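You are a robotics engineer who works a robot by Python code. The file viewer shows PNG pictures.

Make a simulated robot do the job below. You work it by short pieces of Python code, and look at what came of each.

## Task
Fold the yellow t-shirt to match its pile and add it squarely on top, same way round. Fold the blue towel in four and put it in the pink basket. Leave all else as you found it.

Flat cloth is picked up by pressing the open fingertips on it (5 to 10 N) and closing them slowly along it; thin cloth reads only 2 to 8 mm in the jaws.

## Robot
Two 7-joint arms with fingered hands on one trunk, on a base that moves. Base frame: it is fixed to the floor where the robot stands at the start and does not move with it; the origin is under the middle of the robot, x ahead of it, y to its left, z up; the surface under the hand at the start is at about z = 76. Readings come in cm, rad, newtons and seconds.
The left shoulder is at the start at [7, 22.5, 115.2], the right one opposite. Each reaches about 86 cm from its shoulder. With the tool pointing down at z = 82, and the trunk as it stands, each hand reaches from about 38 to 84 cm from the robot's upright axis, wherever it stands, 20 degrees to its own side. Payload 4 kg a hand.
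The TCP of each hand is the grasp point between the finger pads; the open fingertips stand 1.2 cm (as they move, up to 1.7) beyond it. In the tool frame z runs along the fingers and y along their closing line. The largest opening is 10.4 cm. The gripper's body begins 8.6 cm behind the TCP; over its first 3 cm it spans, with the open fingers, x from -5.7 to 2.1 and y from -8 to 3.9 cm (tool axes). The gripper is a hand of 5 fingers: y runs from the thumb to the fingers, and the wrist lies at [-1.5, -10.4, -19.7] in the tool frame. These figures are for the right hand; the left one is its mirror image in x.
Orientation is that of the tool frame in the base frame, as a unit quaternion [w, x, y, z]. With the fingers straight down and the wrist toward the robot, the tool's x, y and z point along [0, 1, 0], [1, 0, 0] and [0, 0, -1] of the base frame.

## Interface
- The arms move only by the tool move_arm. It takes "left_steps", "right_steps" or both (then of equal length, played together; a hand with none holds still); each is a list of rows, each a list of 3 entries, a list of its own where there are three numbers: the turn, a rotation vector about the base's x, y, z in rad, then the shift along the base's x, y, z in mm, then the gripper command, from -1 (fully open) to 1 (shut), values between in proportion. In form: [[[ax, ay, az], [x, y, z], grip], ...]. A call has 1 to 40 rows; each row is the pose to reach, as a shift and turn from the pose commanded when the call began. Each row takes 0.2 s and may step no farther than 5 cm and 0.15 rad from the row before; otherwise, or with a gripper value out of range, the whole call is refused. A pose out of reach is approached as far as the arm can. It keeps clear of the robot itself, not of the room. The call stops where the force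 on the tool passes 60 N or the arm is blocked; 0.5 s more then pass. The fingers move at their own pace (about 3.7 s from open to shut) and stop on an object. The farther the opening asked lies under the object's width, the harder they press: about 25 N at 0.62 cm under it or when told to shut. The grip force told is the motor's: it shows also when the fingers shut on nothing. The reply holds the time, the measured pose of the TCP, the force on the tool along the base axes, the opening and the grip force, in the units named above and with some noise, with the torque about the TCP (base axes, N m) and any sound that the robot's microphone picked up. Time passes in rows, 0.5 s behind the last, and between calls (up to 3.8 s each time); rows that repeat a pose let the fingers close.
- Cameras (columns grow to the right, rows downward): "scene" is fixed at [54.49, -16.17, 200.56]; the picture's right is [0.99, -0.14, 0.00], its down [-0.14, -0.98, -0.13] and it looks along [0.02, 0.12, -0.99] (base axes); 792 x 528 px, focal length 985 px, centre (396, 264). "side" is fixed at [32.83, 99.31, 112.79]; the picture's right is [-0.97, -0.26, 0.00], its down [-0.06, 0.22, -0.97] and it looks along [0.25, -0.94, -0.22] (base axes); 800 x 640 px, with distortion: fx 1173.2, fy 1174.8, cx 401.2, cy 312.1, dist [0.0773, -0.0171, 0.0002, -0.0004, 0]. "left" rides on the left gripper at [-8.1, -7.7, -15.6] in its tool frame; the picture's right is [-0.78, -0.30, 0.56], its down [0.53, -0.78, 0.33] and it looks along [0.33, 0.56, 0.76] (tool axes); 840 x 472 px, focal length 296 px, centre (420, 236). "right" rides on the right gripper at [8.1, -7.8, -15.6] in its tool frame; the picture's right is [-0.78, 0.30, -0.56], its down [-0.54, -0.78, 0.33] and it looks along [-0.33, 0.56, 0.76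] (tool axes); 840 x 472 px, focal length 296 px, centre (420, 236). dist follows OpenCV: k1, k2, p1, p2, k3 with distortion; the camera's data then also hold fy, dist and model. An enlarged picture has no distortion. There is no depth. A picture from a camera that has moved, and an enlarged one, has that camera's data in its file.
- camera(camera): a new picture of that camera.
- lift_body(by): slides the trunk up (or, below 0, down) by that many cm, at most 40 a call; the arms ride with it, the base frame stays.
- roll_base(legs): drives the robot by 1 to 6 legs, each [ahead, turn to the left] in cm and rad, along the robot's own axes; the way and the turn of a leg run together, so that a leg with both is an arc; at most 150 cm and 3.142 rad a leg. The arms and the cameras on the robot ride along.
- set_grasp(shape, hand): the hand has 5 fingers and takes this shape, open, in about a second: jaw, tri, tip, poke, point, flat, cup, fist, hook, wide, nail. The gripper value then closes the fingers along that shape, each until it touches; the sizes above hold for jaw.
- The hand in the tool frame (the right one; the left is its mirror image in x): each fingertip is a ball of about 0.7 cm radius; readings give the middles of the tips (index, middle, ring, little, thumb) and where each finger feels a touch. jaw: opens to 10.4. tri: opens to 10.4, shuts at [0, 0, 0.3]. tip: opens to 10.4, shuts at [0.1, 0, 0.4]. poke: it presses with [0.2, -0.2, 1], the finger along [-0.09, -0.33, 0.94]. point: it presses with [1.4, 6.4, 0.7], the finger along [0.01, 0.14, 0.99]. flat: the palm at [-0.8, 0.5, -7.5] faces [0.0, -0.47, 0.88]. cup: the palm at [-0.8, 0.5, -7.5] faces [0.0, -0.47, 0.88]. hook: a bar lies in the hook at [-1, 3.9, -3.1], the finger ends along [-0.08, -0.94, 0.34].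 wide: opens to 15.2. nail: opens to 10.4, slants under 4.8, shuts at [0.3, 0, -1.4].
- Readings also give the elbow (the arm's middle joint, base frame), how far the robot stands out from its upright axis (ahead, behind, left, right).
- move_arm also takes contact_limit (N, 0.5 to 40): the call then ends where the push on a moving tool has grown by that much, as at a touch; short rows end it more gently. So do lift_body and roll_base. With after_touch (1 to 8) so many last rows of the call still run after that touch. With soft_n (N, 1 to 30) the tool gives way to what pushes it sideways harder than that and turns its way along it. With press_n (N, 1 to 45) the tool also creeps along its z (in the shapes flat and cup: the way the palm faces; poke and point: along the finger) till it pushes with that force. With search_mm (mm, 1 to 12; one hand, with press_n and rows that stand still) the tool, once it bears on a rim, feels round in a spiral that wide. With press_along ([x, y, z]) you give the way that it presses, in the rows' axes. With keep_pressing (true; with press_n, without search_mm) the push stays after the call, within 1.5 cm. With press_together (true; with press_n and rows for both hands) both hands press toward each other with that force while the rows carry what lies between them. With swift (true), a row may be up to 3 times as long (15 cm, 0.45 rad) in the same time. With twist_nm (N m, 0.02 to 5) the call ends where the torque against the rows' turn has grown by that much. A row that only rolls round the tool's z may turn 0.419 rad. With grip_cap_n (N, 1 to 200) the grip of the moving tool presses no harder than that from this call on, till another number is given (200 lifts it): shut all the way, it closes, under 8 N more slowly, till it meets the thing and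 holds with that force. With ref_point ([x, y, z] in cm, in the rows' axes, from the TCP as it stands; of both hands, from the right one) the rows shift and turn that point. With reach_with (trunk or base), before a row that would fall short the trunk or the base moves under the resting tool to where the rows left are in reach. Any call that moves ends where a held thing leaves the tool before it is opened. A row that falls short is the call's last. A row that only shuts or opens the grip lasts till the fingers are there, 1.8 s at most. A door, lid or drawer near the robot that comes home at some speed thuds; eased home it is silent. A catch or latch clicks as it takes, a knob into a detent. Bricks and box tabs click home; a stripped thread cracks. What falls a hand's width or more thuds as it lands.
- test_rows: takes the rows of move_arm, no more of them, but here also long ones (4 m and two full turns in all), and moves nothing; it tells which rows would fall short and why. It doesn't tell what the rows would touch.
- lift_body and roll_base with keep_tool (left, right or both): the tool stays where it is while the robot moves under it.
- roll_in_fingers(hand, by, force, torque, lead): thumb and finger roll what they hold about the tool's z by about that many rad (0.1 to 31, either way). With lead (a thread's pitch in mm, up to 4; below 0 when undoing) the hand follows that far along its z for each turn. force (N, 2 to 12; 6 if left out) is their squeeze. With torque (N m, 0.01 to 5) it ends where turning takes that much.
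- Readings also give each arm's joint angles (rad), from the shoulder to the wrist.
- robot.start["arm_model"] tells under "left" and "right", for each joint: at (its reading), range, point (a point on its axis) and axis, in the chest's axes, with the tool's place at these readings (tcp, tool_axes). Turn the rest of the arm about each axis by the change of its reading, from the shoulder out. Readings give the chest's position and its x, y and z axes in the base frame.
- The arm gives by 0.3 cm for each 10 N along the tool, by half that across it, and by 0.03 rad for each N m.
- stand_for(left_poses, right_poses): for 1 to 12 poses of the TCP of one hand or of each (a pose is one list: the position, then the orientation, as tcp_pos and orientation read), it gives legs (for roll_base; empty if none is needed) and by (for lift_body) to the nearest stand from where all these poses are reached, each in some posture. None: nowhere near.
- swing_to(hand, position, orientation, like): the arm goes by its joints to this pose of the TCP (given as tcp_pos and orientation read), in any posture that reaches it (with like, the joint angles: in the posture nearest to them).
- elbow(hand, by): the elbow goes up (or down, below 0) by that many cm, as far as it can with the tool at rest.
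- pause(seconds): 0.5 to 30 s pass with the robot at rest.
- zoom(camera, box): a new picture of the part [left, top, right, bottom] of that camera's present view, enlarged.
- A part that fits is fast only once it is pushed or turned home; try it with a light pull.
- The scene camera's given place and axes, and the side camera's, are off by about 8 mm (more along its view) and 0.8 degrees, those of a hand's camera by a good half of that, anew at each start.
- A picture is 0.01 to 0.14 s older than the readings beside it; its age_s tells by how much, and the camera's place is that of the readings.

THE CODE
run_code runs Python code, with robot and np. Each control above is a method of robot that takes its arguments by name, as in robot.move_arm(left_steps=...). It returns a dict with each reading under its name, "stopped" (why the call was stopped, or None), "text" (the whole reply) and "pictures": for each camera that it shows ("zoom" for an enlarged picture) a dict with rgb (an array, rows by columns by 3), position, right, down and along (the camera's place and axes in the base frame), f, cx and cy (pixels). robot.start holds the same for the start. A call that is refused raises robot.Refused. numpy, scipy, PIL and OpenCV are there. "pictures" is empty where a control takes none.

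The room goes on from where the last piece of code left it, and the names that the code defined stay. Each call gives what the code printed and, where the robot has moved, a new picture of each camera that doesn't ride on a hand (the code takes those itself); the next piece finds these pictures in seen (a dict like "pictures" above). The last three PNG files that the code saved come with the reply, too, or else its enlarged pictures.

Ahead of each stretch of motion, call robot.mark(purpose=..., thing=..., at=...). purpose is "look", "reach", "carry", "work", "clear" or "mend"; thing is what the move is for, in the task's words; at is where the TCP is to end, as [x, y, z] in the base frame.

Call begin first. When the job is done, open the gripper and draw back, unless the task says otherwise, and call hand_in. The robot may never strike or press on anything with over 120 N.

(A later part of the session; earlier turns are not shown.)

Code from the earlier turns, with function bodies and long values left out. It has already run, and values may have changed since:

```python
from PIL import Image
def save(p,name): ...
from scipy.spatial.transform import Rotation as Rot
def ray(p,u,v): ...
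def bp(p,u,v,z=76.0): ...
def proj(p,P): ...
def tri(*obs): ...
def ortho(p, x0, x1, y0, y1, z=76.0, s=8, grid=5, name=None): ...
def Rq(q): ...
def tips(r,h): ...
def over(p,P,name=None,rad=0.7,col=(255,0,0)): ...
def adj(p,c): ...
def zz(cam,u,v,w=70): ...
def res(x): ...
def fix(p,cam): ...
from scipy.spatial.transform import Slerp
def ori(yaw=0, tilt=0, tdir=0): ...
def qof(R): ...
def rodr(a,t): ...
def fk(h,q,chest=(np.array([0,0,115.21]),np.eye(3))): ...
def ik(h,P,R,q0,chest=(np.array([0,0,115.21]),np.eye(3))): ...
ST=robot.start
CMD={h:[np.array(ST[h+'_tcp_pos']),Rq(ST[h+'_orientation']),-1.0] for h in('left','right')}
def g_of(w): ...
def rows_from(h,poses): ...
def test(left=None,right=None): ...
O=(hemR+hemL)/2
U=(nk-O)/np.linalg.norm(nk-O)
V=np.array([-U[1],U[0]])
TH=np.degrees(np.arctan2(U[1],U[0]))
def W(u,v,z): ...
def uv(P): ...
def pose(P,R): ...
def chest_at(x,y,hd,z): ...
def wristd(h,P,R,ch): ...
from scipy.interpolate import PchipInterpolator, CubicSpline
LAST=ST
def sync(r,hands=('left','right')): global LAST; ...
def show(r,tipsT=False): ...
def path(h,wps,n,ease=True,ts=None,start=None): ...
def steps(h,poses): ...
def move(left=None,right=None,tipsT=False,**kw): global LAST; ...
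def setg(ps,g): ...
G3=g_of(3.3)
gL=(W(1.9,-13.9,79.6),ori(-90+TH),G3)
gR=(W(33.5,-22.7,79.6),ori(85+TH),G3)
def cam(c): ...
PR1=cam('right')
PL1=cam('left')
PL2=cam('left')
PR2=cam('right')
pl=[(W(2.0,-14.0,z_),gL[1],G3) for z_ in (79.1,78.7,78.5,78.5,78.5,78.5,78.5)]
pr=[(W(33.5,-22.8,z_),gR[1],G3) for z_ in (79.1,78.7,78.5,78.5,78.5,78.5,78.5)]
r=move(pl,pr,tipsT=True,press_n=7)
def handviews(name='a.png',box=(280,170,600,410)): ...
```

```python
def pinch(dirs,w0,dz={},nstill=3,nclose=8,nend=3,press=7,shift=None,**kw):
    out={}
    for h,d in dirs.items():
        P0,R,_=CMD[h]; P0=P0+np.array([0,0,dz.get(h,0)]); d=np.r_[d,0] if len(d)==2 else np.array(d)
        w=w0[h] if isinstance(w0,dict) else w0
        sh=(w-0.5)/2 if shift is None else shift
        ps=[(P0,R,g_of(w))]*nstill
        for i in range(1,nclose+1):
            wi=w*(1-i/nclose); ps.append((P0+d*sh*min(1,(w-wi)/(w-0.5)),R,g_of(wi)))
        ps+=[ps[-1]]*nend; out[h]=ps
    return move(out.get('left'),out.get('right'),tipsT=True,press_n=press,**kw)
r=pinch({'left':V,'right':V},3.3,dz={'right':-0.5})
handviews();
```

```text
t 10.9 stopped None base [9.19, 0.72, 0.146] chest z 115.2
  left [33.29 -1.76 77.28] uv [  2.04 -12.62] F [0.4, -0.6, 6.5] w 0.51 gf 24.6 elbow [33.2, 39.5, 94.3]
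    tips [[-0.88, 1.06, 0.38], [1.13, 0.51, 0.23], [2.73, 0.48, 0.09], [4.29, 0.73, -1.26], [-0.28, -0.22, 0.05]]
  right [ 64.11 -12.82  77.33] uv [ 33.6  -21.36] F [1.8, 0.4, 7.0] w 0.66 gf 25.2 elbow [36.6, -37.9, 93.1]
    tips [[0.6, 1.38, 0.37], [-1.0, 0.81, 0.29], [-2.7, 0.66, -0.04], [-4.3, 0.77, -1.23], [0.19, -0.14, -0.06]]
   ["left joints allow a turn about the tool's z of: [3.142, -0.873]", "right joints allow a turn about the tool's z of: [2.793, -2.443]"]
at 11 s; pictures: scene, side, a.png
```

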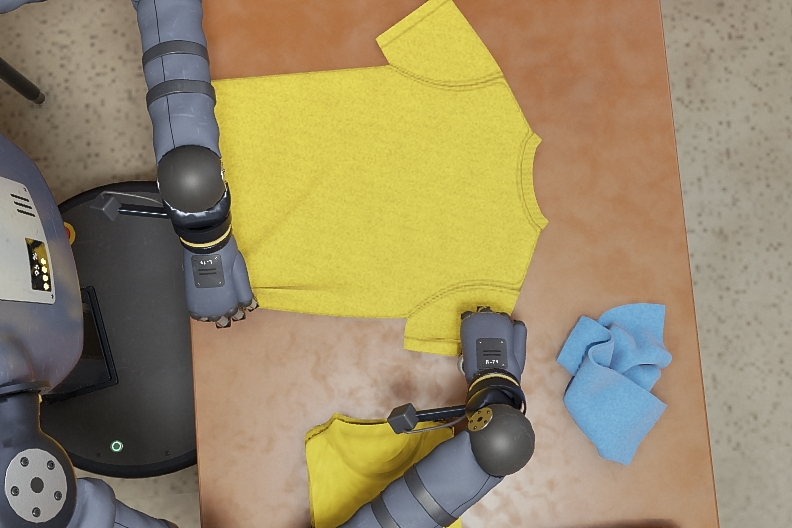

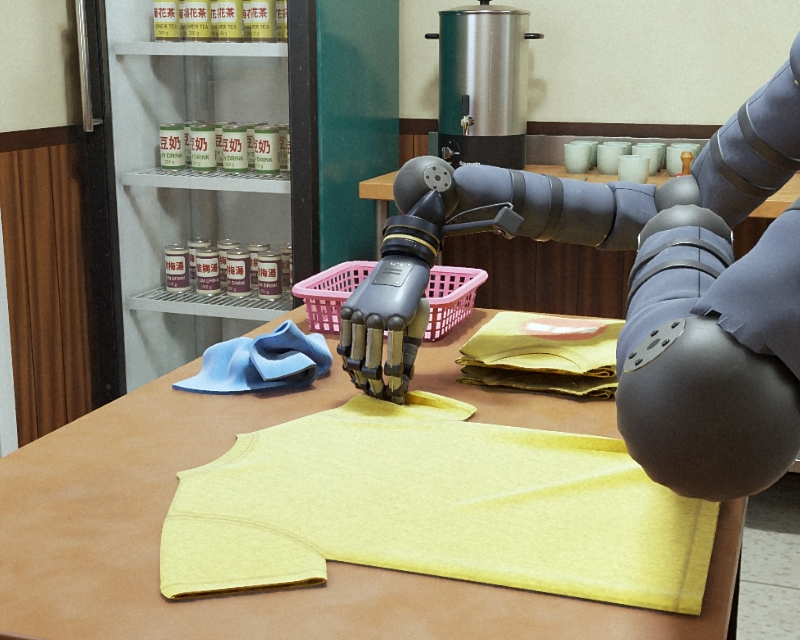

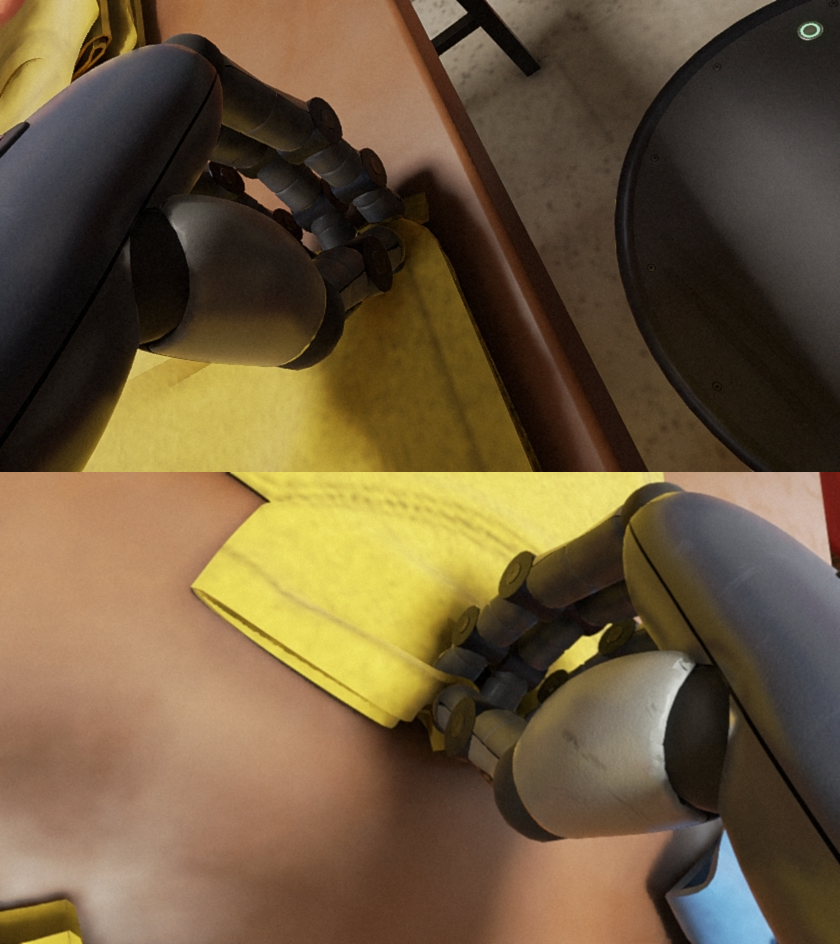

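```python
def sc(): return fix(robot.camera(camera='scene')['pictures']['scene'],'scene')
def sd(): return fix(robot.camera(camera='side')['pictures']['side'],'side')
def ortho_uv(p,u0,u1,v0,v1,z=76.3,s=12,grid=5,name=None):
    # same as ortho, but in the shirt frame
    q=dict(p); Rm=np.array([[U[0],U[1],0],[V[0],V[1],0],[0,0,1]])
    q['position']=Rm@(np.array(p['position'])-np.r_[O,0])
    for k in('right','down','along'): q[k]=Rm@np.array(p[k])
    return ortho(q,u0,u1,v0,v1,z,s,grid,name)
S2=sc(); D2=sd()
ortho_uv(S2,-5,50,-30,30,s=15,name='a.png'); ortho_uv(D2,-5,50,-30,30,s=15,name='b.png');
print(uv(bp(S2,549,222,76.3)),uv(bp(S2,541,139,76.3)),uv(bp(S2,389,66,76.3)),uv(bp(S2,375,39,76.3)),uv(bp(S2,405,318,76.3)),uv(bp(D2,700,614,76.3)))
```

```text
[44.65 -6.39] [44.64  4.48] [25.82 15.69] [24.27 19.46] [ 25.39 -17.22] [-0.47 15.47]
at 11 s; pictures: a.png, b.png
```

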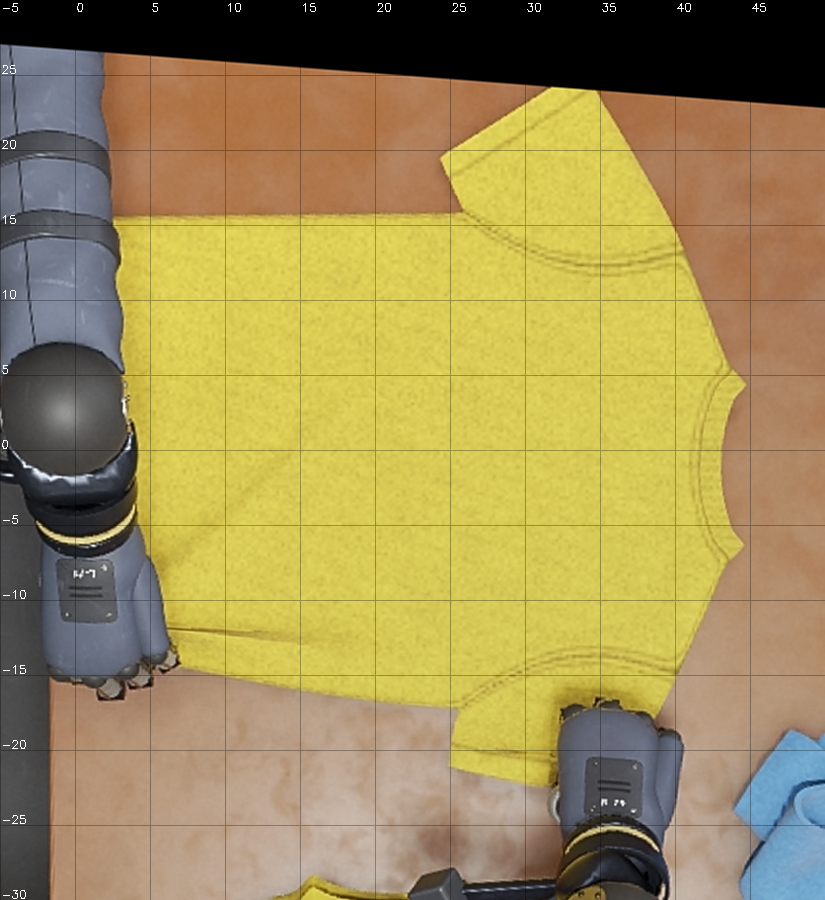

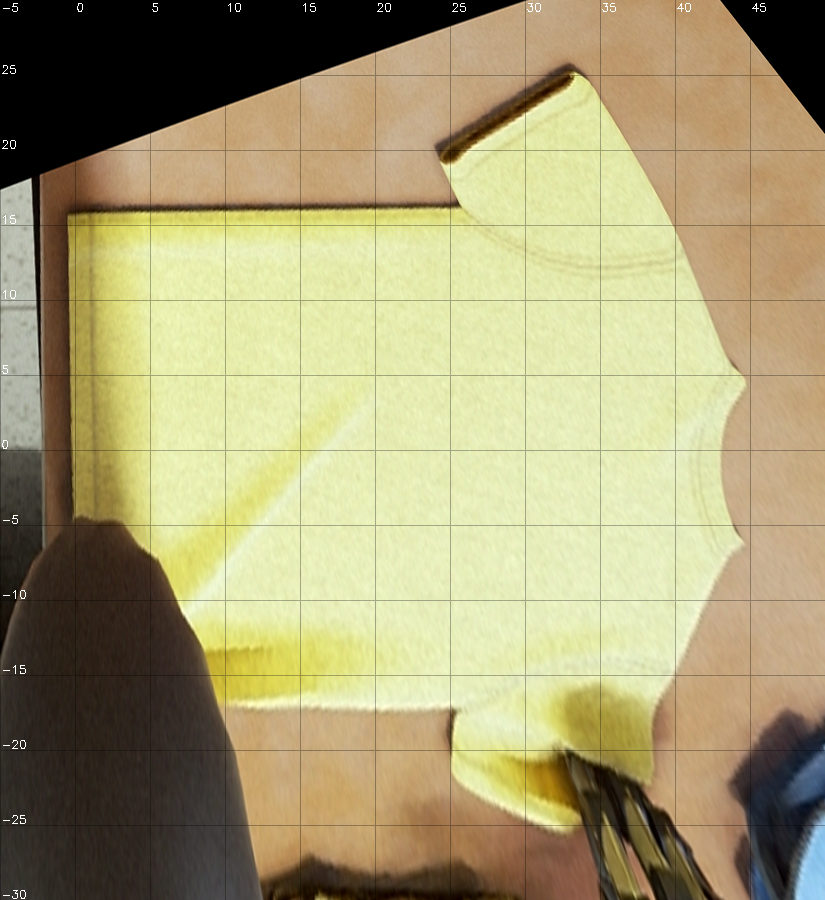

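```python
O=O-0.45*U-1.03*V
def fold_path(h,Pend,Rend,H,n,bulge=0.08,rot0=0.35,g=1.0):
    P0,R0_,_=CMD[h]; P0=np.array(LAST[h+'_tcp_pos'],float); Pend=np.array(Pend,float)
    s=np.arange(1,n+1)/n; s=0.4*s+0.6*s*s*(3-2*s)
    hz=PchipInterpolator([0,.1,.25,.4,.5,.6,.75,.9,1],[0,.29,.56+bulge,.93,1,.93,.56+bulge,.25,0])(s)
    sl=Slerp([0,1],Rot.concatenate([R0_,Rend])); a=np.clip((s-rot0)/(1-rot0),0,1)
    return [(P0+(Pend-P0)*s[i]+np.array([0,0,H*hz[i]]),sl(a[i]),g) for i in range(n)]
pl=fold_path('left',W(2.4,-5.7,78.3),ori(-90+TH,35,90+TH),3.0,16,rot0=0.3)
pr=fold_path('right',W(34.0,2.2,78.2),ori(90+TH,20,90+TH),10.0,16)
print(steps('left',pl),steps('right',pr)); test(pl,pr)
```

```text
(0.73, 0.071) (2.43, 0.045)
every row is in reach
left fingertips at the last pose, as now bent (base frame): [[33.4, 2.9, 78.5], [34.7, 3.6, 78.3], [36.3, 3.6, 78.4], [37.9, 4.0, 79.5], [33.5, 4.3, 78.1]]
right fingertips at the last pose, as now bent (base frame): [[65.1, 10.7, 77.2], [66.8, 10.1, 77.5], [68.4, 9.9, 77.9], [70.1, 10.4, 78.9], [65.4, 9.7, 78.1]]
at 11 s; pictures: scene, side
```

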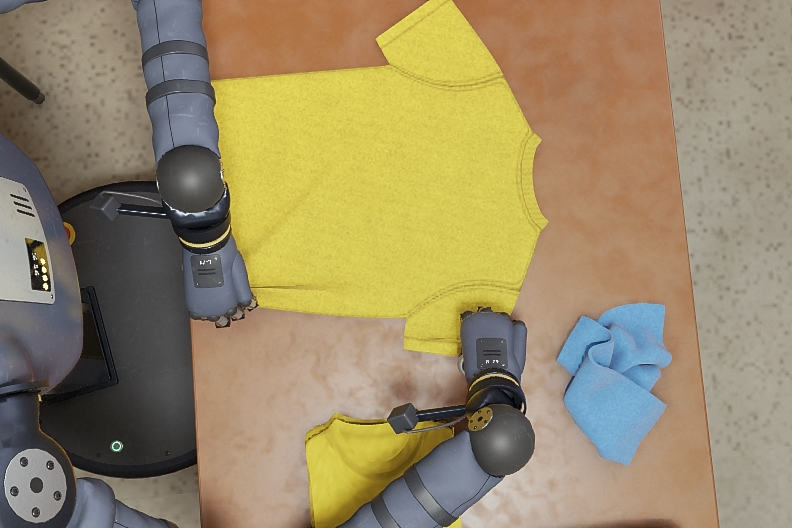

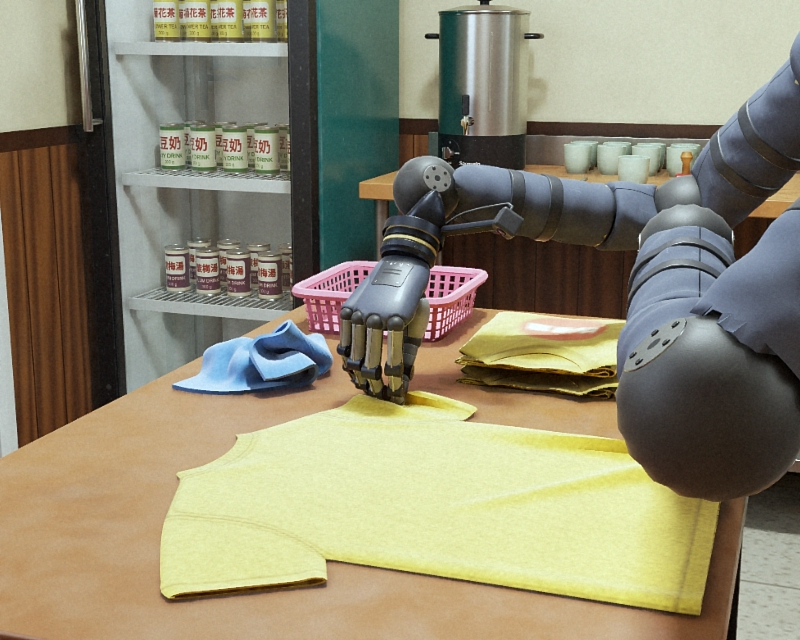

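```python
pr=fold_path('right',W(34.0,2.0,78.8),ori(90+TH,20,90+TH),9.8,16)
robot.mark(purpose='work',thing='yellow t-shirt',at=[float(v) for v in pr[-1][0]])
r=move(pl,pr)
handviews(box=(200,110,700,440)); S3=sc(); ortho_uv(S3,-5,50,-25,30,z=76.6,s=15,name='b.png');
```

```text
t 15.1 stopped None base [9.19, 0.72, 0.144] chest z 115.2
  left [33.66  4.18 78.25] uv [ 2.42 -5.63] F [0.3, -1.4, 0.7] w 0.08 gf 24.9 elbow [21.1, 49.6, 96.2]
  right [65.67  9.44 78.62] uv [33.95  1.99] F [1.1, 0.5, 1.2] w 0.16 gf 25.3 elbow [46.9, -17.3, 97.5]
   ["left joints allow a turn about the tool's z of: [3.84, -0.349]", "right joints allow a turn about the tool's z of: [1.92, -0.698]"]
at 15 s; pictures: scene, side, a.png, b.png
```

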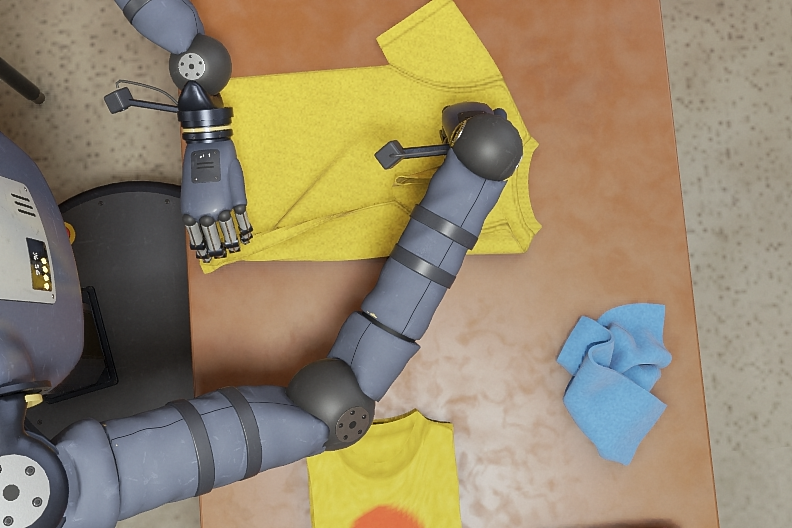

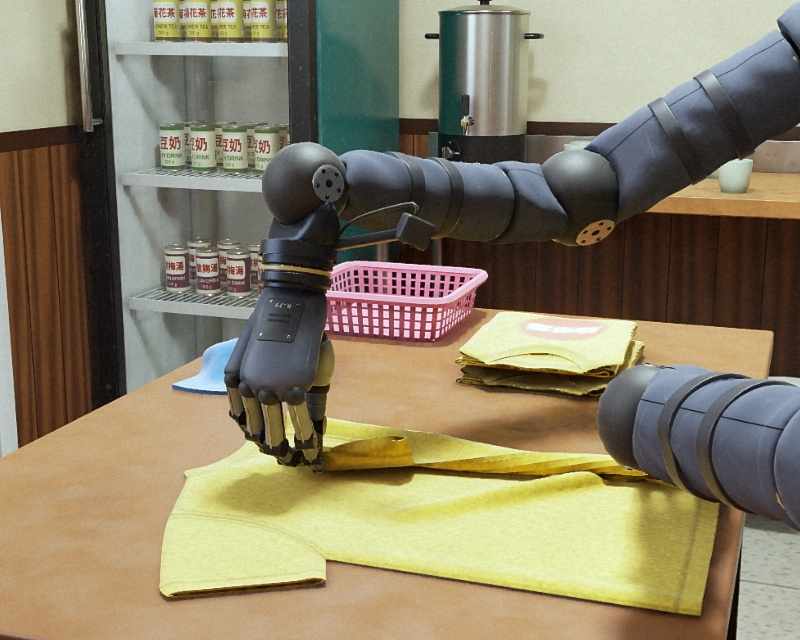

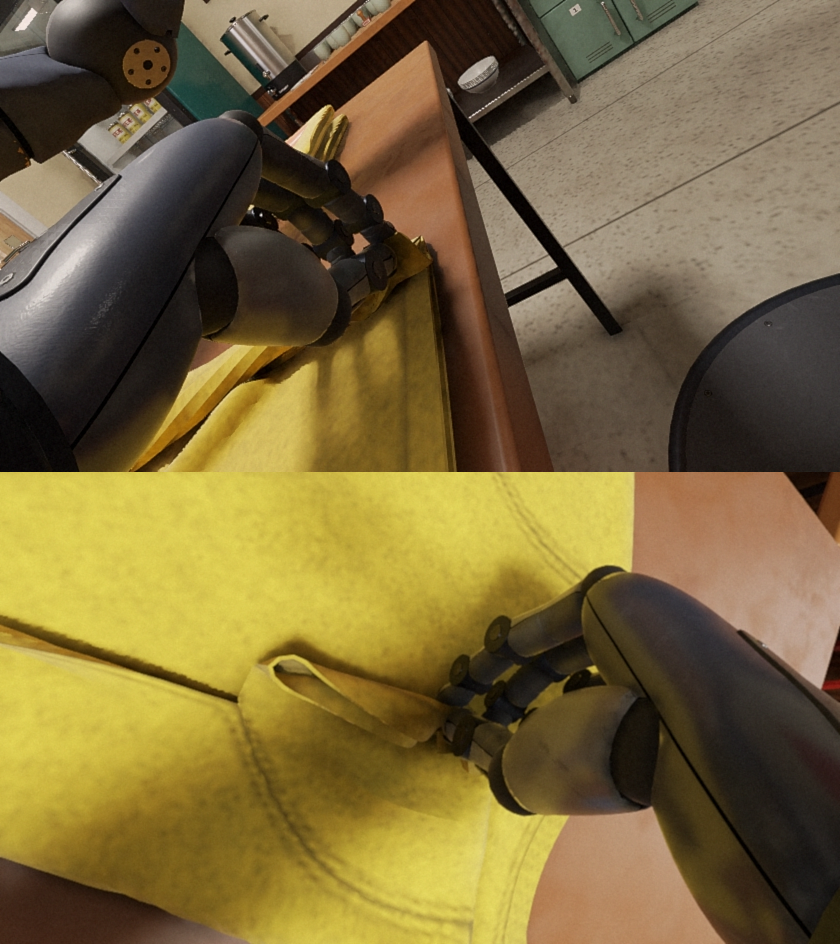

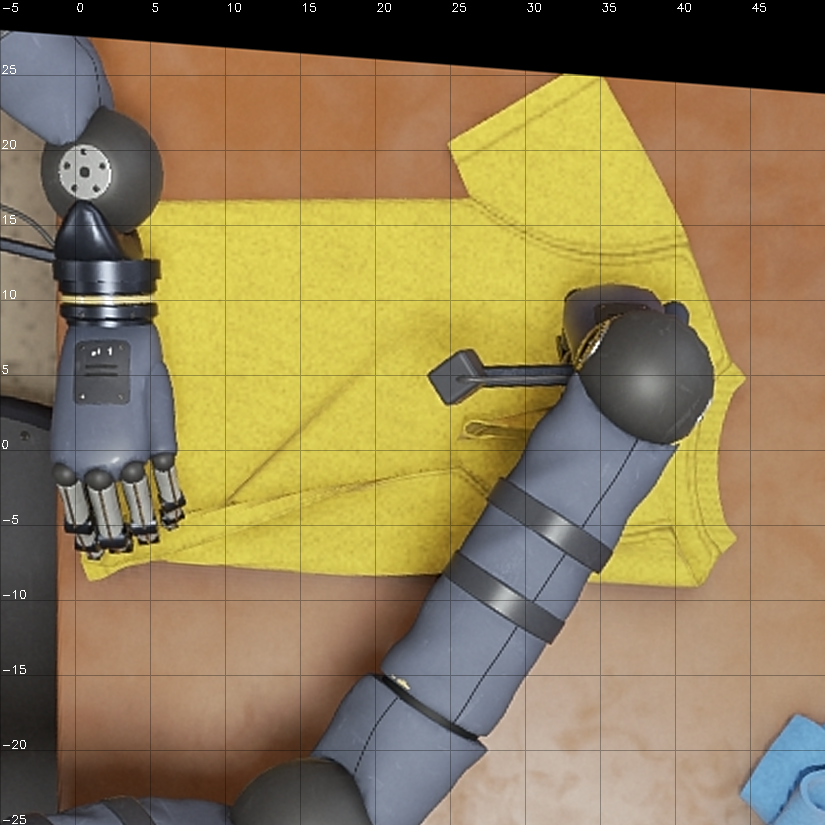

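```python
save(robot.zoom(camera='scene',box=[185,190,335,290])['pictures']['zoom'],'a.png')
save(robot.zoom(camera='side',box=[440,400,680,520])['pictures']['zoom'],'b.png')
save(robot.zoom(camera='left',box=[330,230,490,350])['pictures']['zoom'],'c.png')
print(LAST['left_fingertips'],LAST['right_fingertips'])
```

```text
[[-0.84, 1.28, 0.56], [1.13, 0.22, 0.11], [2.67, 0.14, -0.02], [4.33, 0.46, -1.22], [-0.48, 0.03, -0.1]] [[1.04, 1.19, 0.54], [-1.1, 0.72, 0.3], [-2.73, 0.31, -0.05], [-4.27, 0.48, -1.22], [0.24, 0.15, 0.01]]
at 15 s; pictures: a.png, b.png, c.png
```

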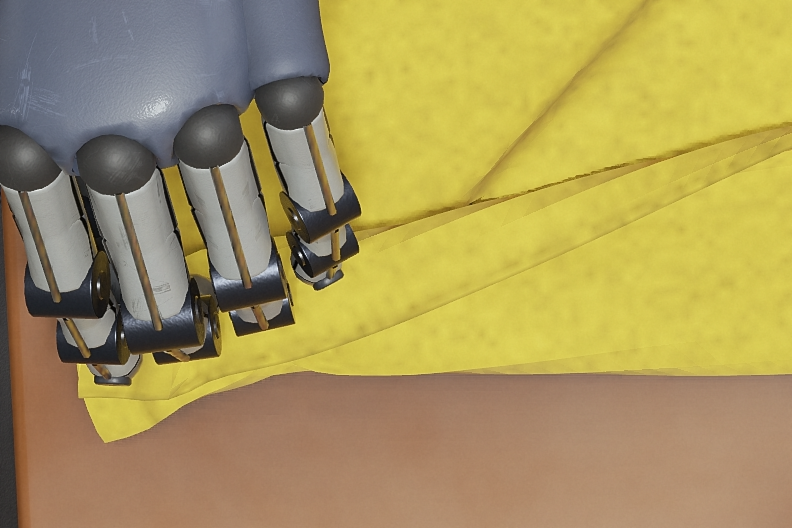

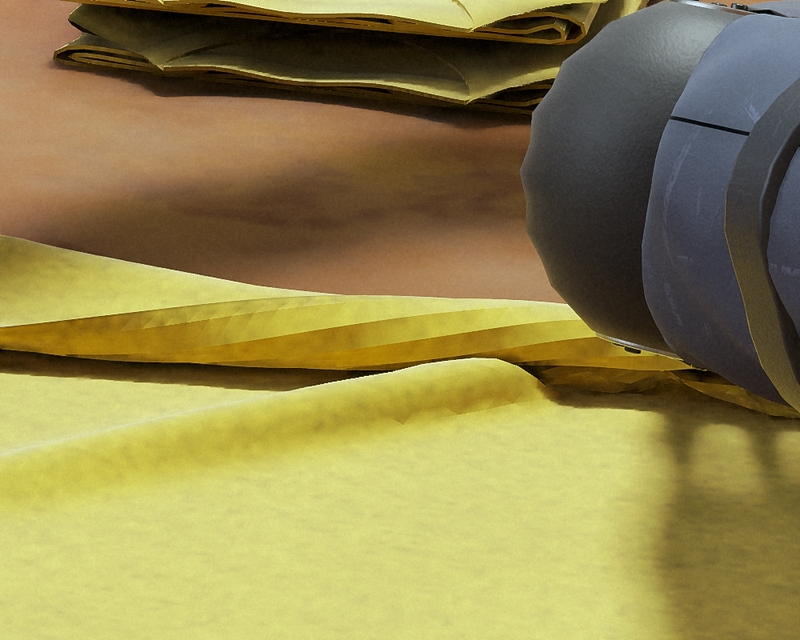

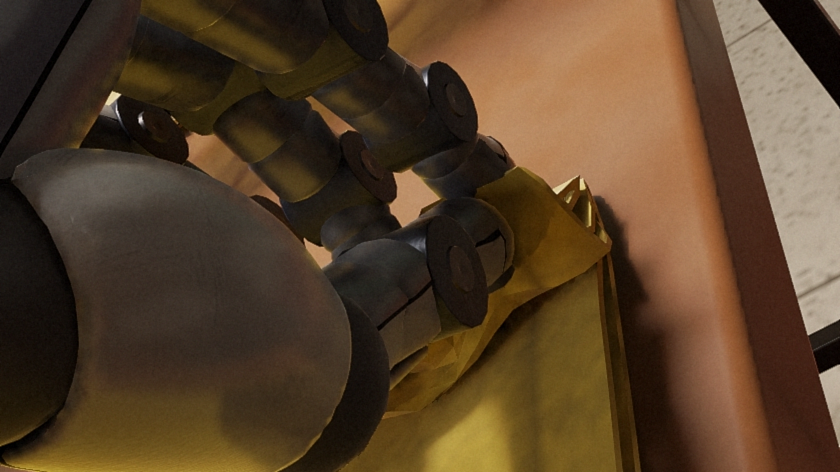

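```python
robot.mark(purpose='clear',thing='yellow t-shirt',at=[float(v) for v in W(34,3,80)])
G25=g_of(2.6)
pl=setg(path('left',[(W(2.4,-6.1,79.0),CMD['left'][1],G25)],6),G25)
pr=setg(path('right',[(W(34.0,2.6,79.4),CMD['right'][1],G25)],6),G25)
r=move(pl,pr)
handviews(box=(240,150,640,420)); save(robot.zoom(camera='scene',box=[185,130,425,290])['pictures']['zoom'],'b.png')
```

```text
t 17.6 stopped None base [9.19, 0.72, 0.144] chest z 115.19
  left [33.58  3.77 78.86] uv [ 2.37 -6.05] F [0.5, -0.8, 1.2] w 2.57 gf 0.0 elbow [21.4, 49.6, 96.3]
  right [65.77 10.09 79.21] uv [34.    2.64] F [1.2, 1.1, 1.3] w 2.61 gf 0.1 elbow [47.1, -16.7, 97.9]
   ["left joints allow a turn about the tool's z of: [3.84, -0.349]", "right joints allow a turn about the tool's z of: [1.92, -0.698]"]
at 18 s; pictures: scene, side, a.png, b.png
```

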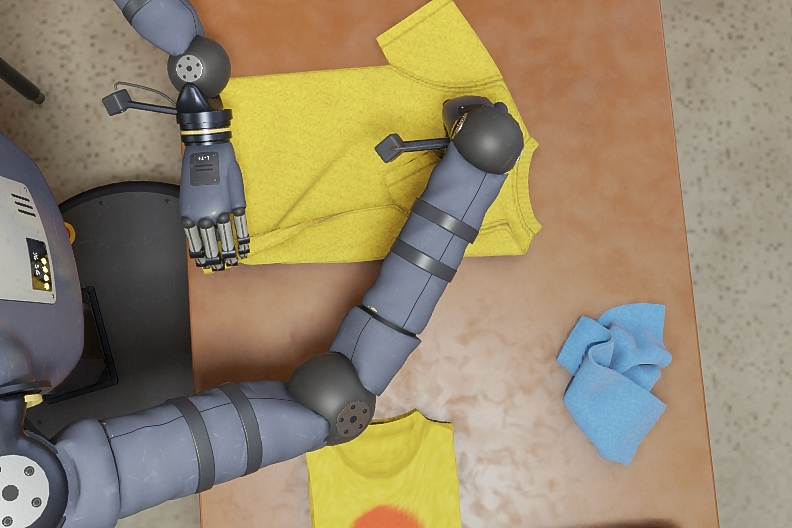

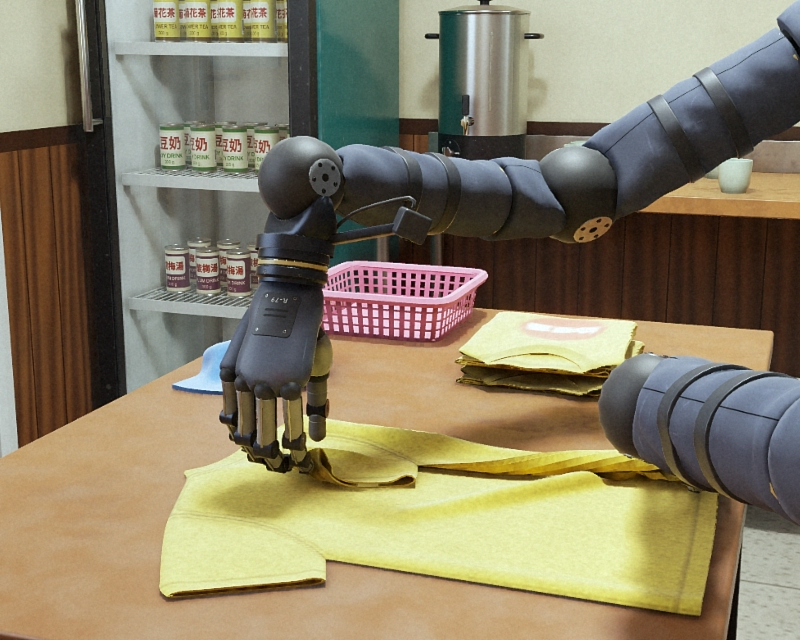

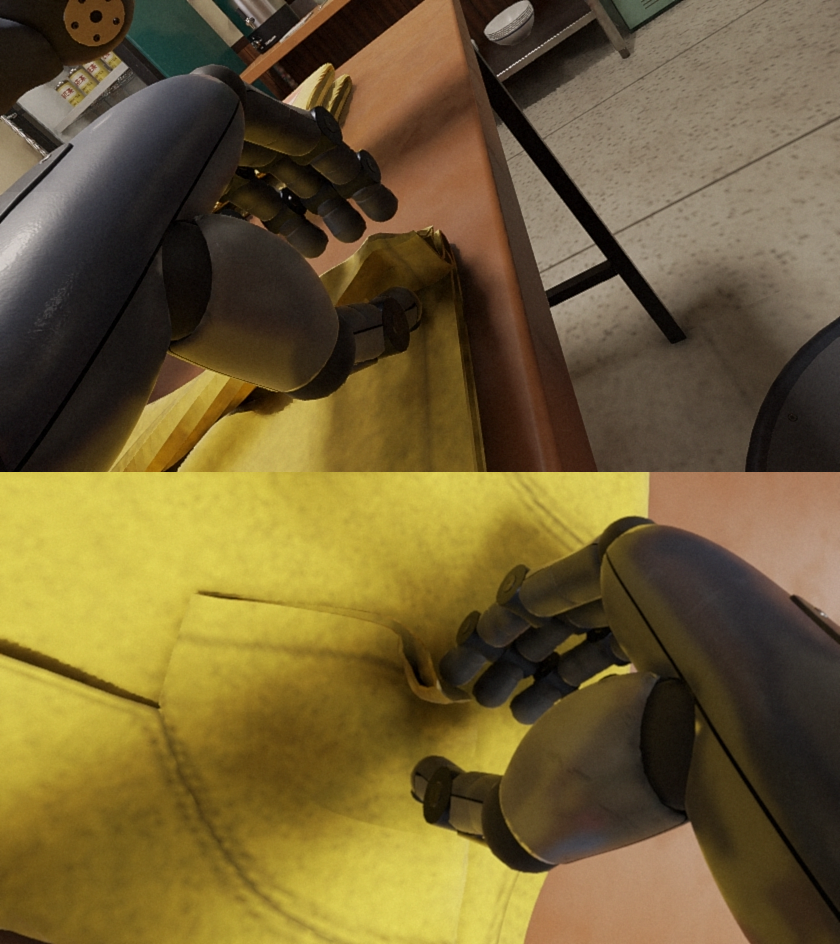

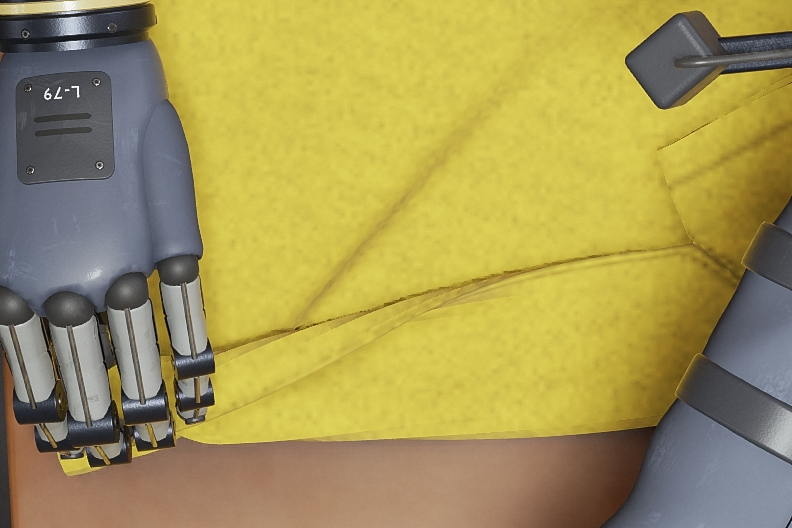

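```python
a=robot.zoom(camera='left',box=[350,230,490,340])['pictures']['zoom']; save(a,'a.png')
b=fix(robot.zoom(camera='scene',box=[185,210,317,298])['pictures']['zoom'],'scene'); over(b,tips(LAST,'left'),'b.png')
c=cam('right'); save(c,'c.png')
print([ (uv(t),t[2]) for t in tips(LAST,'left')])
```

```text
[(array([ 1.81, -7.84]), np.float64(79.67164163276902)), (array([ 3.59, -7.96]), np.float64(79.66002537070644)), (array([ 5.12, -7.7 ]), np.float64(80.07023922095124)), (array([ 6.59, -7.22]), np.float64(81.15002665124682)), (array([ 2.38, -4.56]), np.float64(77.53715914115757))]
at 18 s; pictures: a.png, b.png, c.png
```

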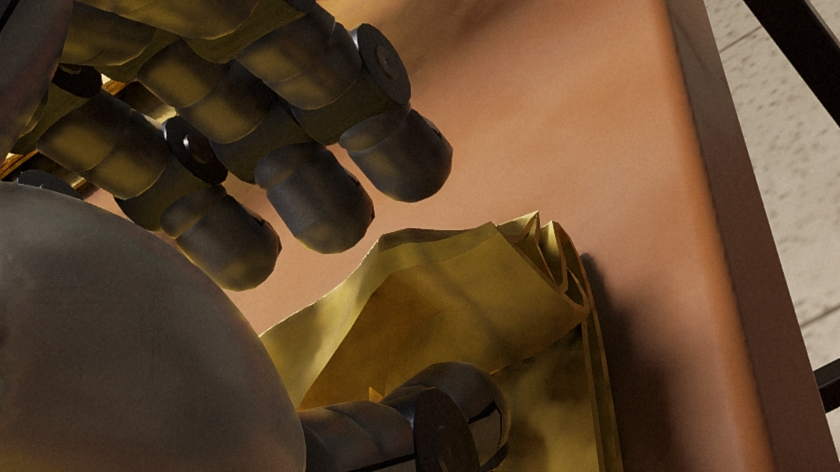

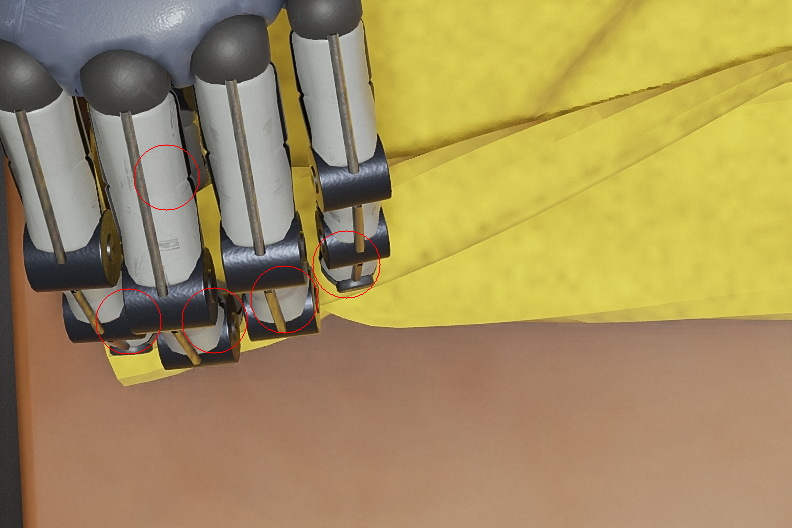

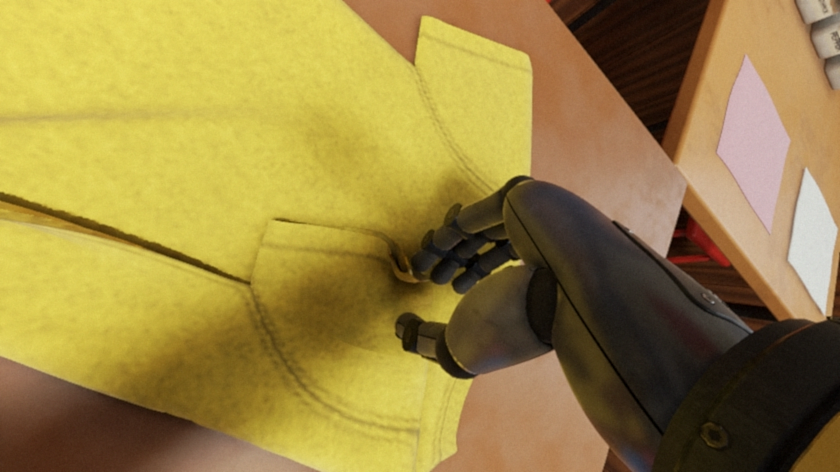

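```python
def f3(P): return np.r_[uv(P),P[2]].round(2)
X,e=tri((a,495,225),(b,124,385)); print(f3(X),e)
X,e=tri((a,555,222),(b,124,385)); print(f3(X),e)
X,e=tri((a,383,236),(b,250,350)); print(f3(X),e)
for nm,px in(('corner',(495,225)),('peak',(383,236)),('edge',(265,332)),('loop',(555,222)),('loop2',(538,212)),('crease',(587,317)),('crease2',(500,372)),('hem',(620,465))):
    print(nm,[f3(bp(a,*px,z_)) for z_ in(76.3,77,77.7,78.4)])
for nm,px in(('c',(124,385)),('e1',(320,310)),('e2',(380,285)),('e3',(560,200)),('ap',(390,168)),('ap2',(560,115)),('fold',(400,327)),('fold2',(780,322))):
    print(nm,f3(bp(b,*px,77.5)))
```

```text
[ 1.7  -8.66 77.5 ] [0.49, 0.49]
[ 1.25 -8.73 76.79] [0.14, 0.14]
[ 3.97 -8.5  78.3 ] [0.11, 0.11]
corner [array([  3.06, -10.5 ,  76.3 ]), array([ 2.49, -9.24, 77.  ]), array([ 1.92, -7.97, 77.7 ]), array([ 1.35, -6.71, 78.4 ])]
peak [array([  6.07, -12.57,  76.3 ]), array([  5.31, -11.17,  77.  ]), array([ 4.54, -9.77, 77.7 ]), array([ 3.78, -8.37, 78.4 ])]
edge [array([  9.2 , -11.67,  76.3 ]), array([  8.24, -10.33,  77.  ]), array([ 7.27, -8.99, 77.7 ]), array([ 6.31, -7.65, 78.4 ])]
loop [array([ 1.71, -9.48, 76.3 ]), array([ 1.22, -8.28, 77.  ]), array([ 0.74, -7.08, 77.7 ]), array([ 0.26, -5.88, 78.4 ])]
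loop2 [array([  2.07, -10.09,  76.3 ]), array([ 1.57, -8.85, 77.  ]), array([ 1.06, -7.61, 77.7 ]), array([ 0.55, -6.38, 78.4 ])]
crease [array([ 1.17, -6.53, 76.3 ]), array([ 0.72, -5.52, 77.  ]), array([ 0.27, -4.51, 77.7 ]), array([-0.18, -3.5 , 78.4 ])]
crease2 [array([ 2.84, -6.37, 76.3 ]), array([ 2.29, -5.38, 77.  ]), array([ 1.73, -4.38, 77.7 ]), array([ 1.18, -3.38, 78.4 ])]
hem [array([ 0.8 , -3.31, 76.3 ]), array([ 0.38, -2.51, 77.  ]), array([-0.05, -1.7 , 77.7 ]), array([-0.47, -0.9 , 78.4 ])]
c [ 1.26 -8.88 77.5 ]
e1 [ 5.44 -7.61 77.5 ]
e2 [ 6.73 -7.18 77.5 ]
e3 [10.61 -5.67 77.5 ]
ap [ 7.08 -4.71 77.5 ]
ap2 [10.72 -3.86 77.5 ]
fold [ 7.1 -8.1 77.5]
fold2 [15.06 -8.6  77.5 ]
at 18 s; pictures: none, as the robot has not moved
```

```python
robot.mark(purpose='mend',thing='yellow t-shirt',at=[float(v) for v in W(4.3,3,82)])
def by_finger(u,v,z,R,w): return (W(u,v,z)-R.apply([0,w/2+0.7,0.4]),R,g_of(w))
seq=[(2.7,-8.2,79.9,30,2.9),(3.1,-8.9,80.0,23,3.4),(3.5,-9.5,79.9,16,3.9),(3.9,-10.0,79.6,9,4.4),(4.1,-10.3,79.0,2,4.9),(4.2,-10.3,78.4,-4,5.4),(4.2,-10.0,78.0,-8,5.5),
     (4.2,-9.3,77.9,-9,5.5),(4.2,-8.5,77.95,-9,5.5),(4.2,-7.6,78.15,-9,5.5),(4.2,-6.6,78.4,-9,5.5),(4.2,-5.6,78.5,-9,5.5),(4.2,-4.6,78.45,-9,5.5),(4.2,-3.6,78.3,-9,5.5),(4.2,-2.5,78.3,-9,5.5),(4.3,-1.2,78.9,-8,5.5),(4.6,0.3,80.2,-6,5.5),(5.2,2,82,-3,5.5),(6,3.5,83.5,0,5.5)]
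pl=[by_finger(u_,v_,z_,ori(-90+TH,t_,90+TH),w_) for u_,v_,z_,t_,w_ in seq]
pr=setg(path('right',[(W(34,3.2,83),ori(90+TH,15,90+TH),G3),(W(30,0,88),ori(90+TH),G3)],len(pl)),G25)
print(steps('left',pl),steps('right',pr))
r=move(pl,pr)
S4=sc(); ortho_uv(S4,-5,50,-25,30,z=76.6,s=15,name='b.png'); Image.fromarray(np.vstack([cam('left')['rgb'],cam('right')['rgb']]).astype(np.uint8)).save('a.png')
```

```text
(2.45, 0.122) (0.7, 0.025)
t 22.1 stopped None base [9.19, 0.72, 0.144] chest z 115.19
  left [38.19 16.49 83.91] uv [6.02 6.98] F [-0.1, -0.3, -1.1] w 5.34 gf 0.1 elbow [25.0, 53.6, 107.2]
  right [61.52  7.74 87.82] uv [29.94 -0.02] F [1.8, 1.0, -0.1] w 2.61 gf 0.0 elbow [44.7, -24.9, 94.7]
   ["left joints allow a turn about the tool's z of: [3.316, -0.698]", "right joints allow a turn about the tool's z of: [1.745, -2.443]"]
at 22 s; pictures: scene, side, b.png, a.png
```

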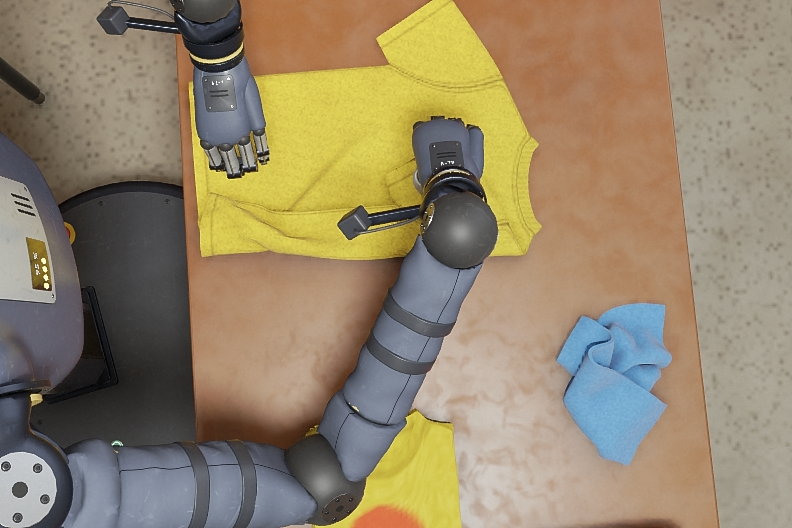

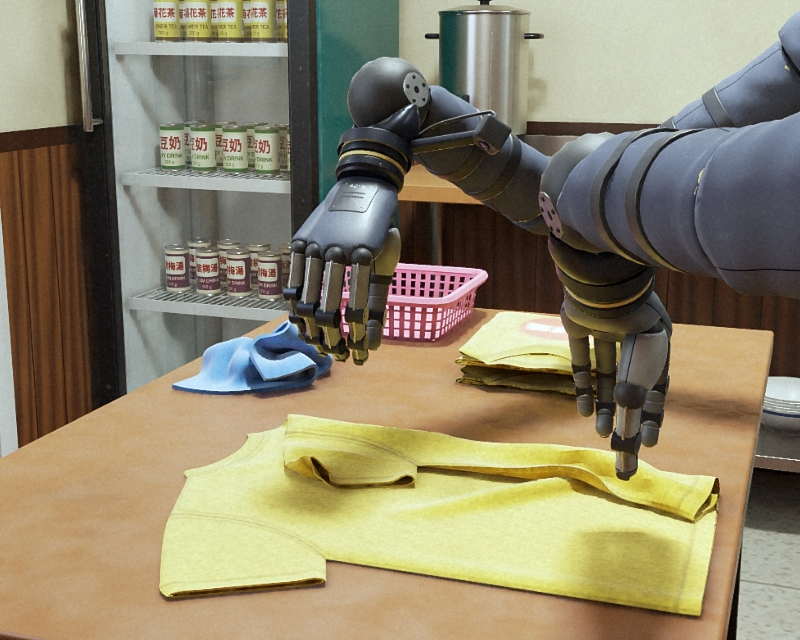

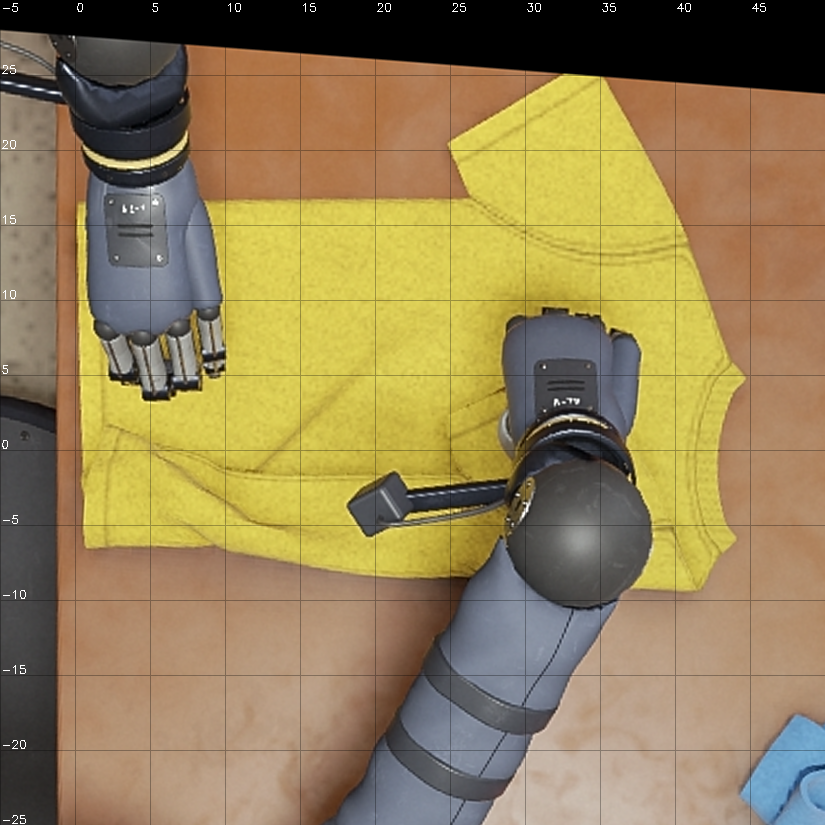

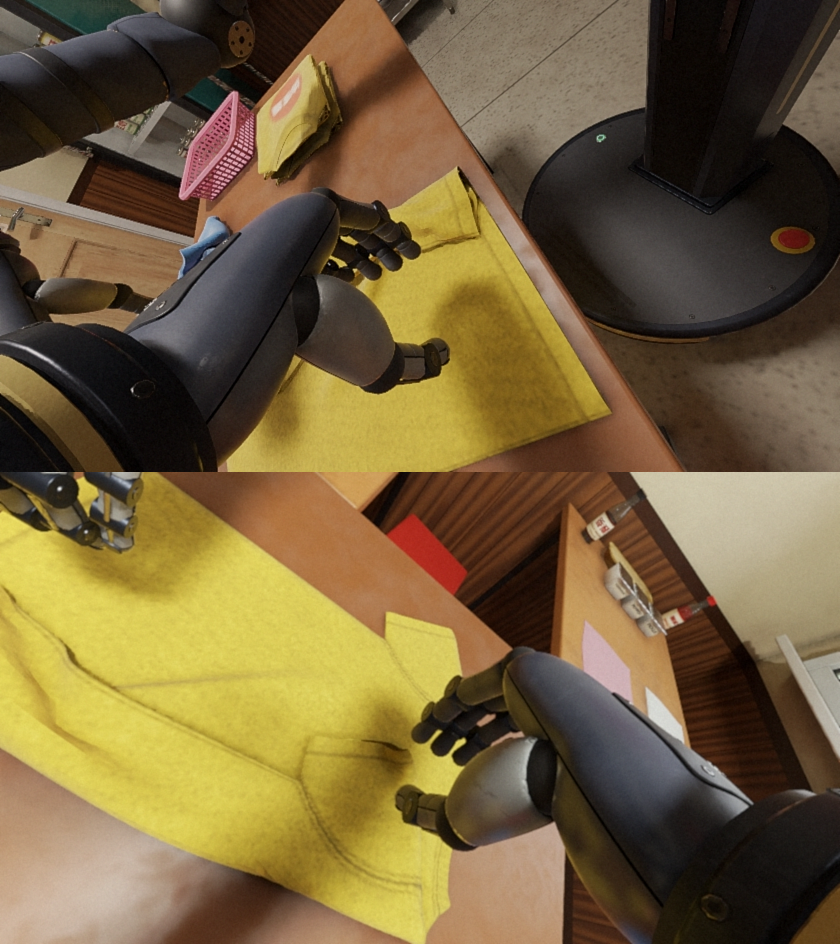

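```python
a=fix(robot.zoom(camera='side',box=[540,420,740,560])['pictures']['zoom'],'side'); save(a,'a.png')
b=fix(robot.zoom(camera='side',box=[260,395,440,515])['pictures']['zoom'],'side'); save(b,'b.png')
c=robot.zoom(camera='left',box=[380,150,540,260])['pictures']['zoom']; d=robot.zoom(camera='right',box=[280,230,480,350])['pictures']['zoom']
Image.fromarray(np.vstack([c['rgb'],d['rgb']]).astype(np.uint8)).save('c.png')
```

```text
at 22 s; pictures: a.png, b.png, c.png
```

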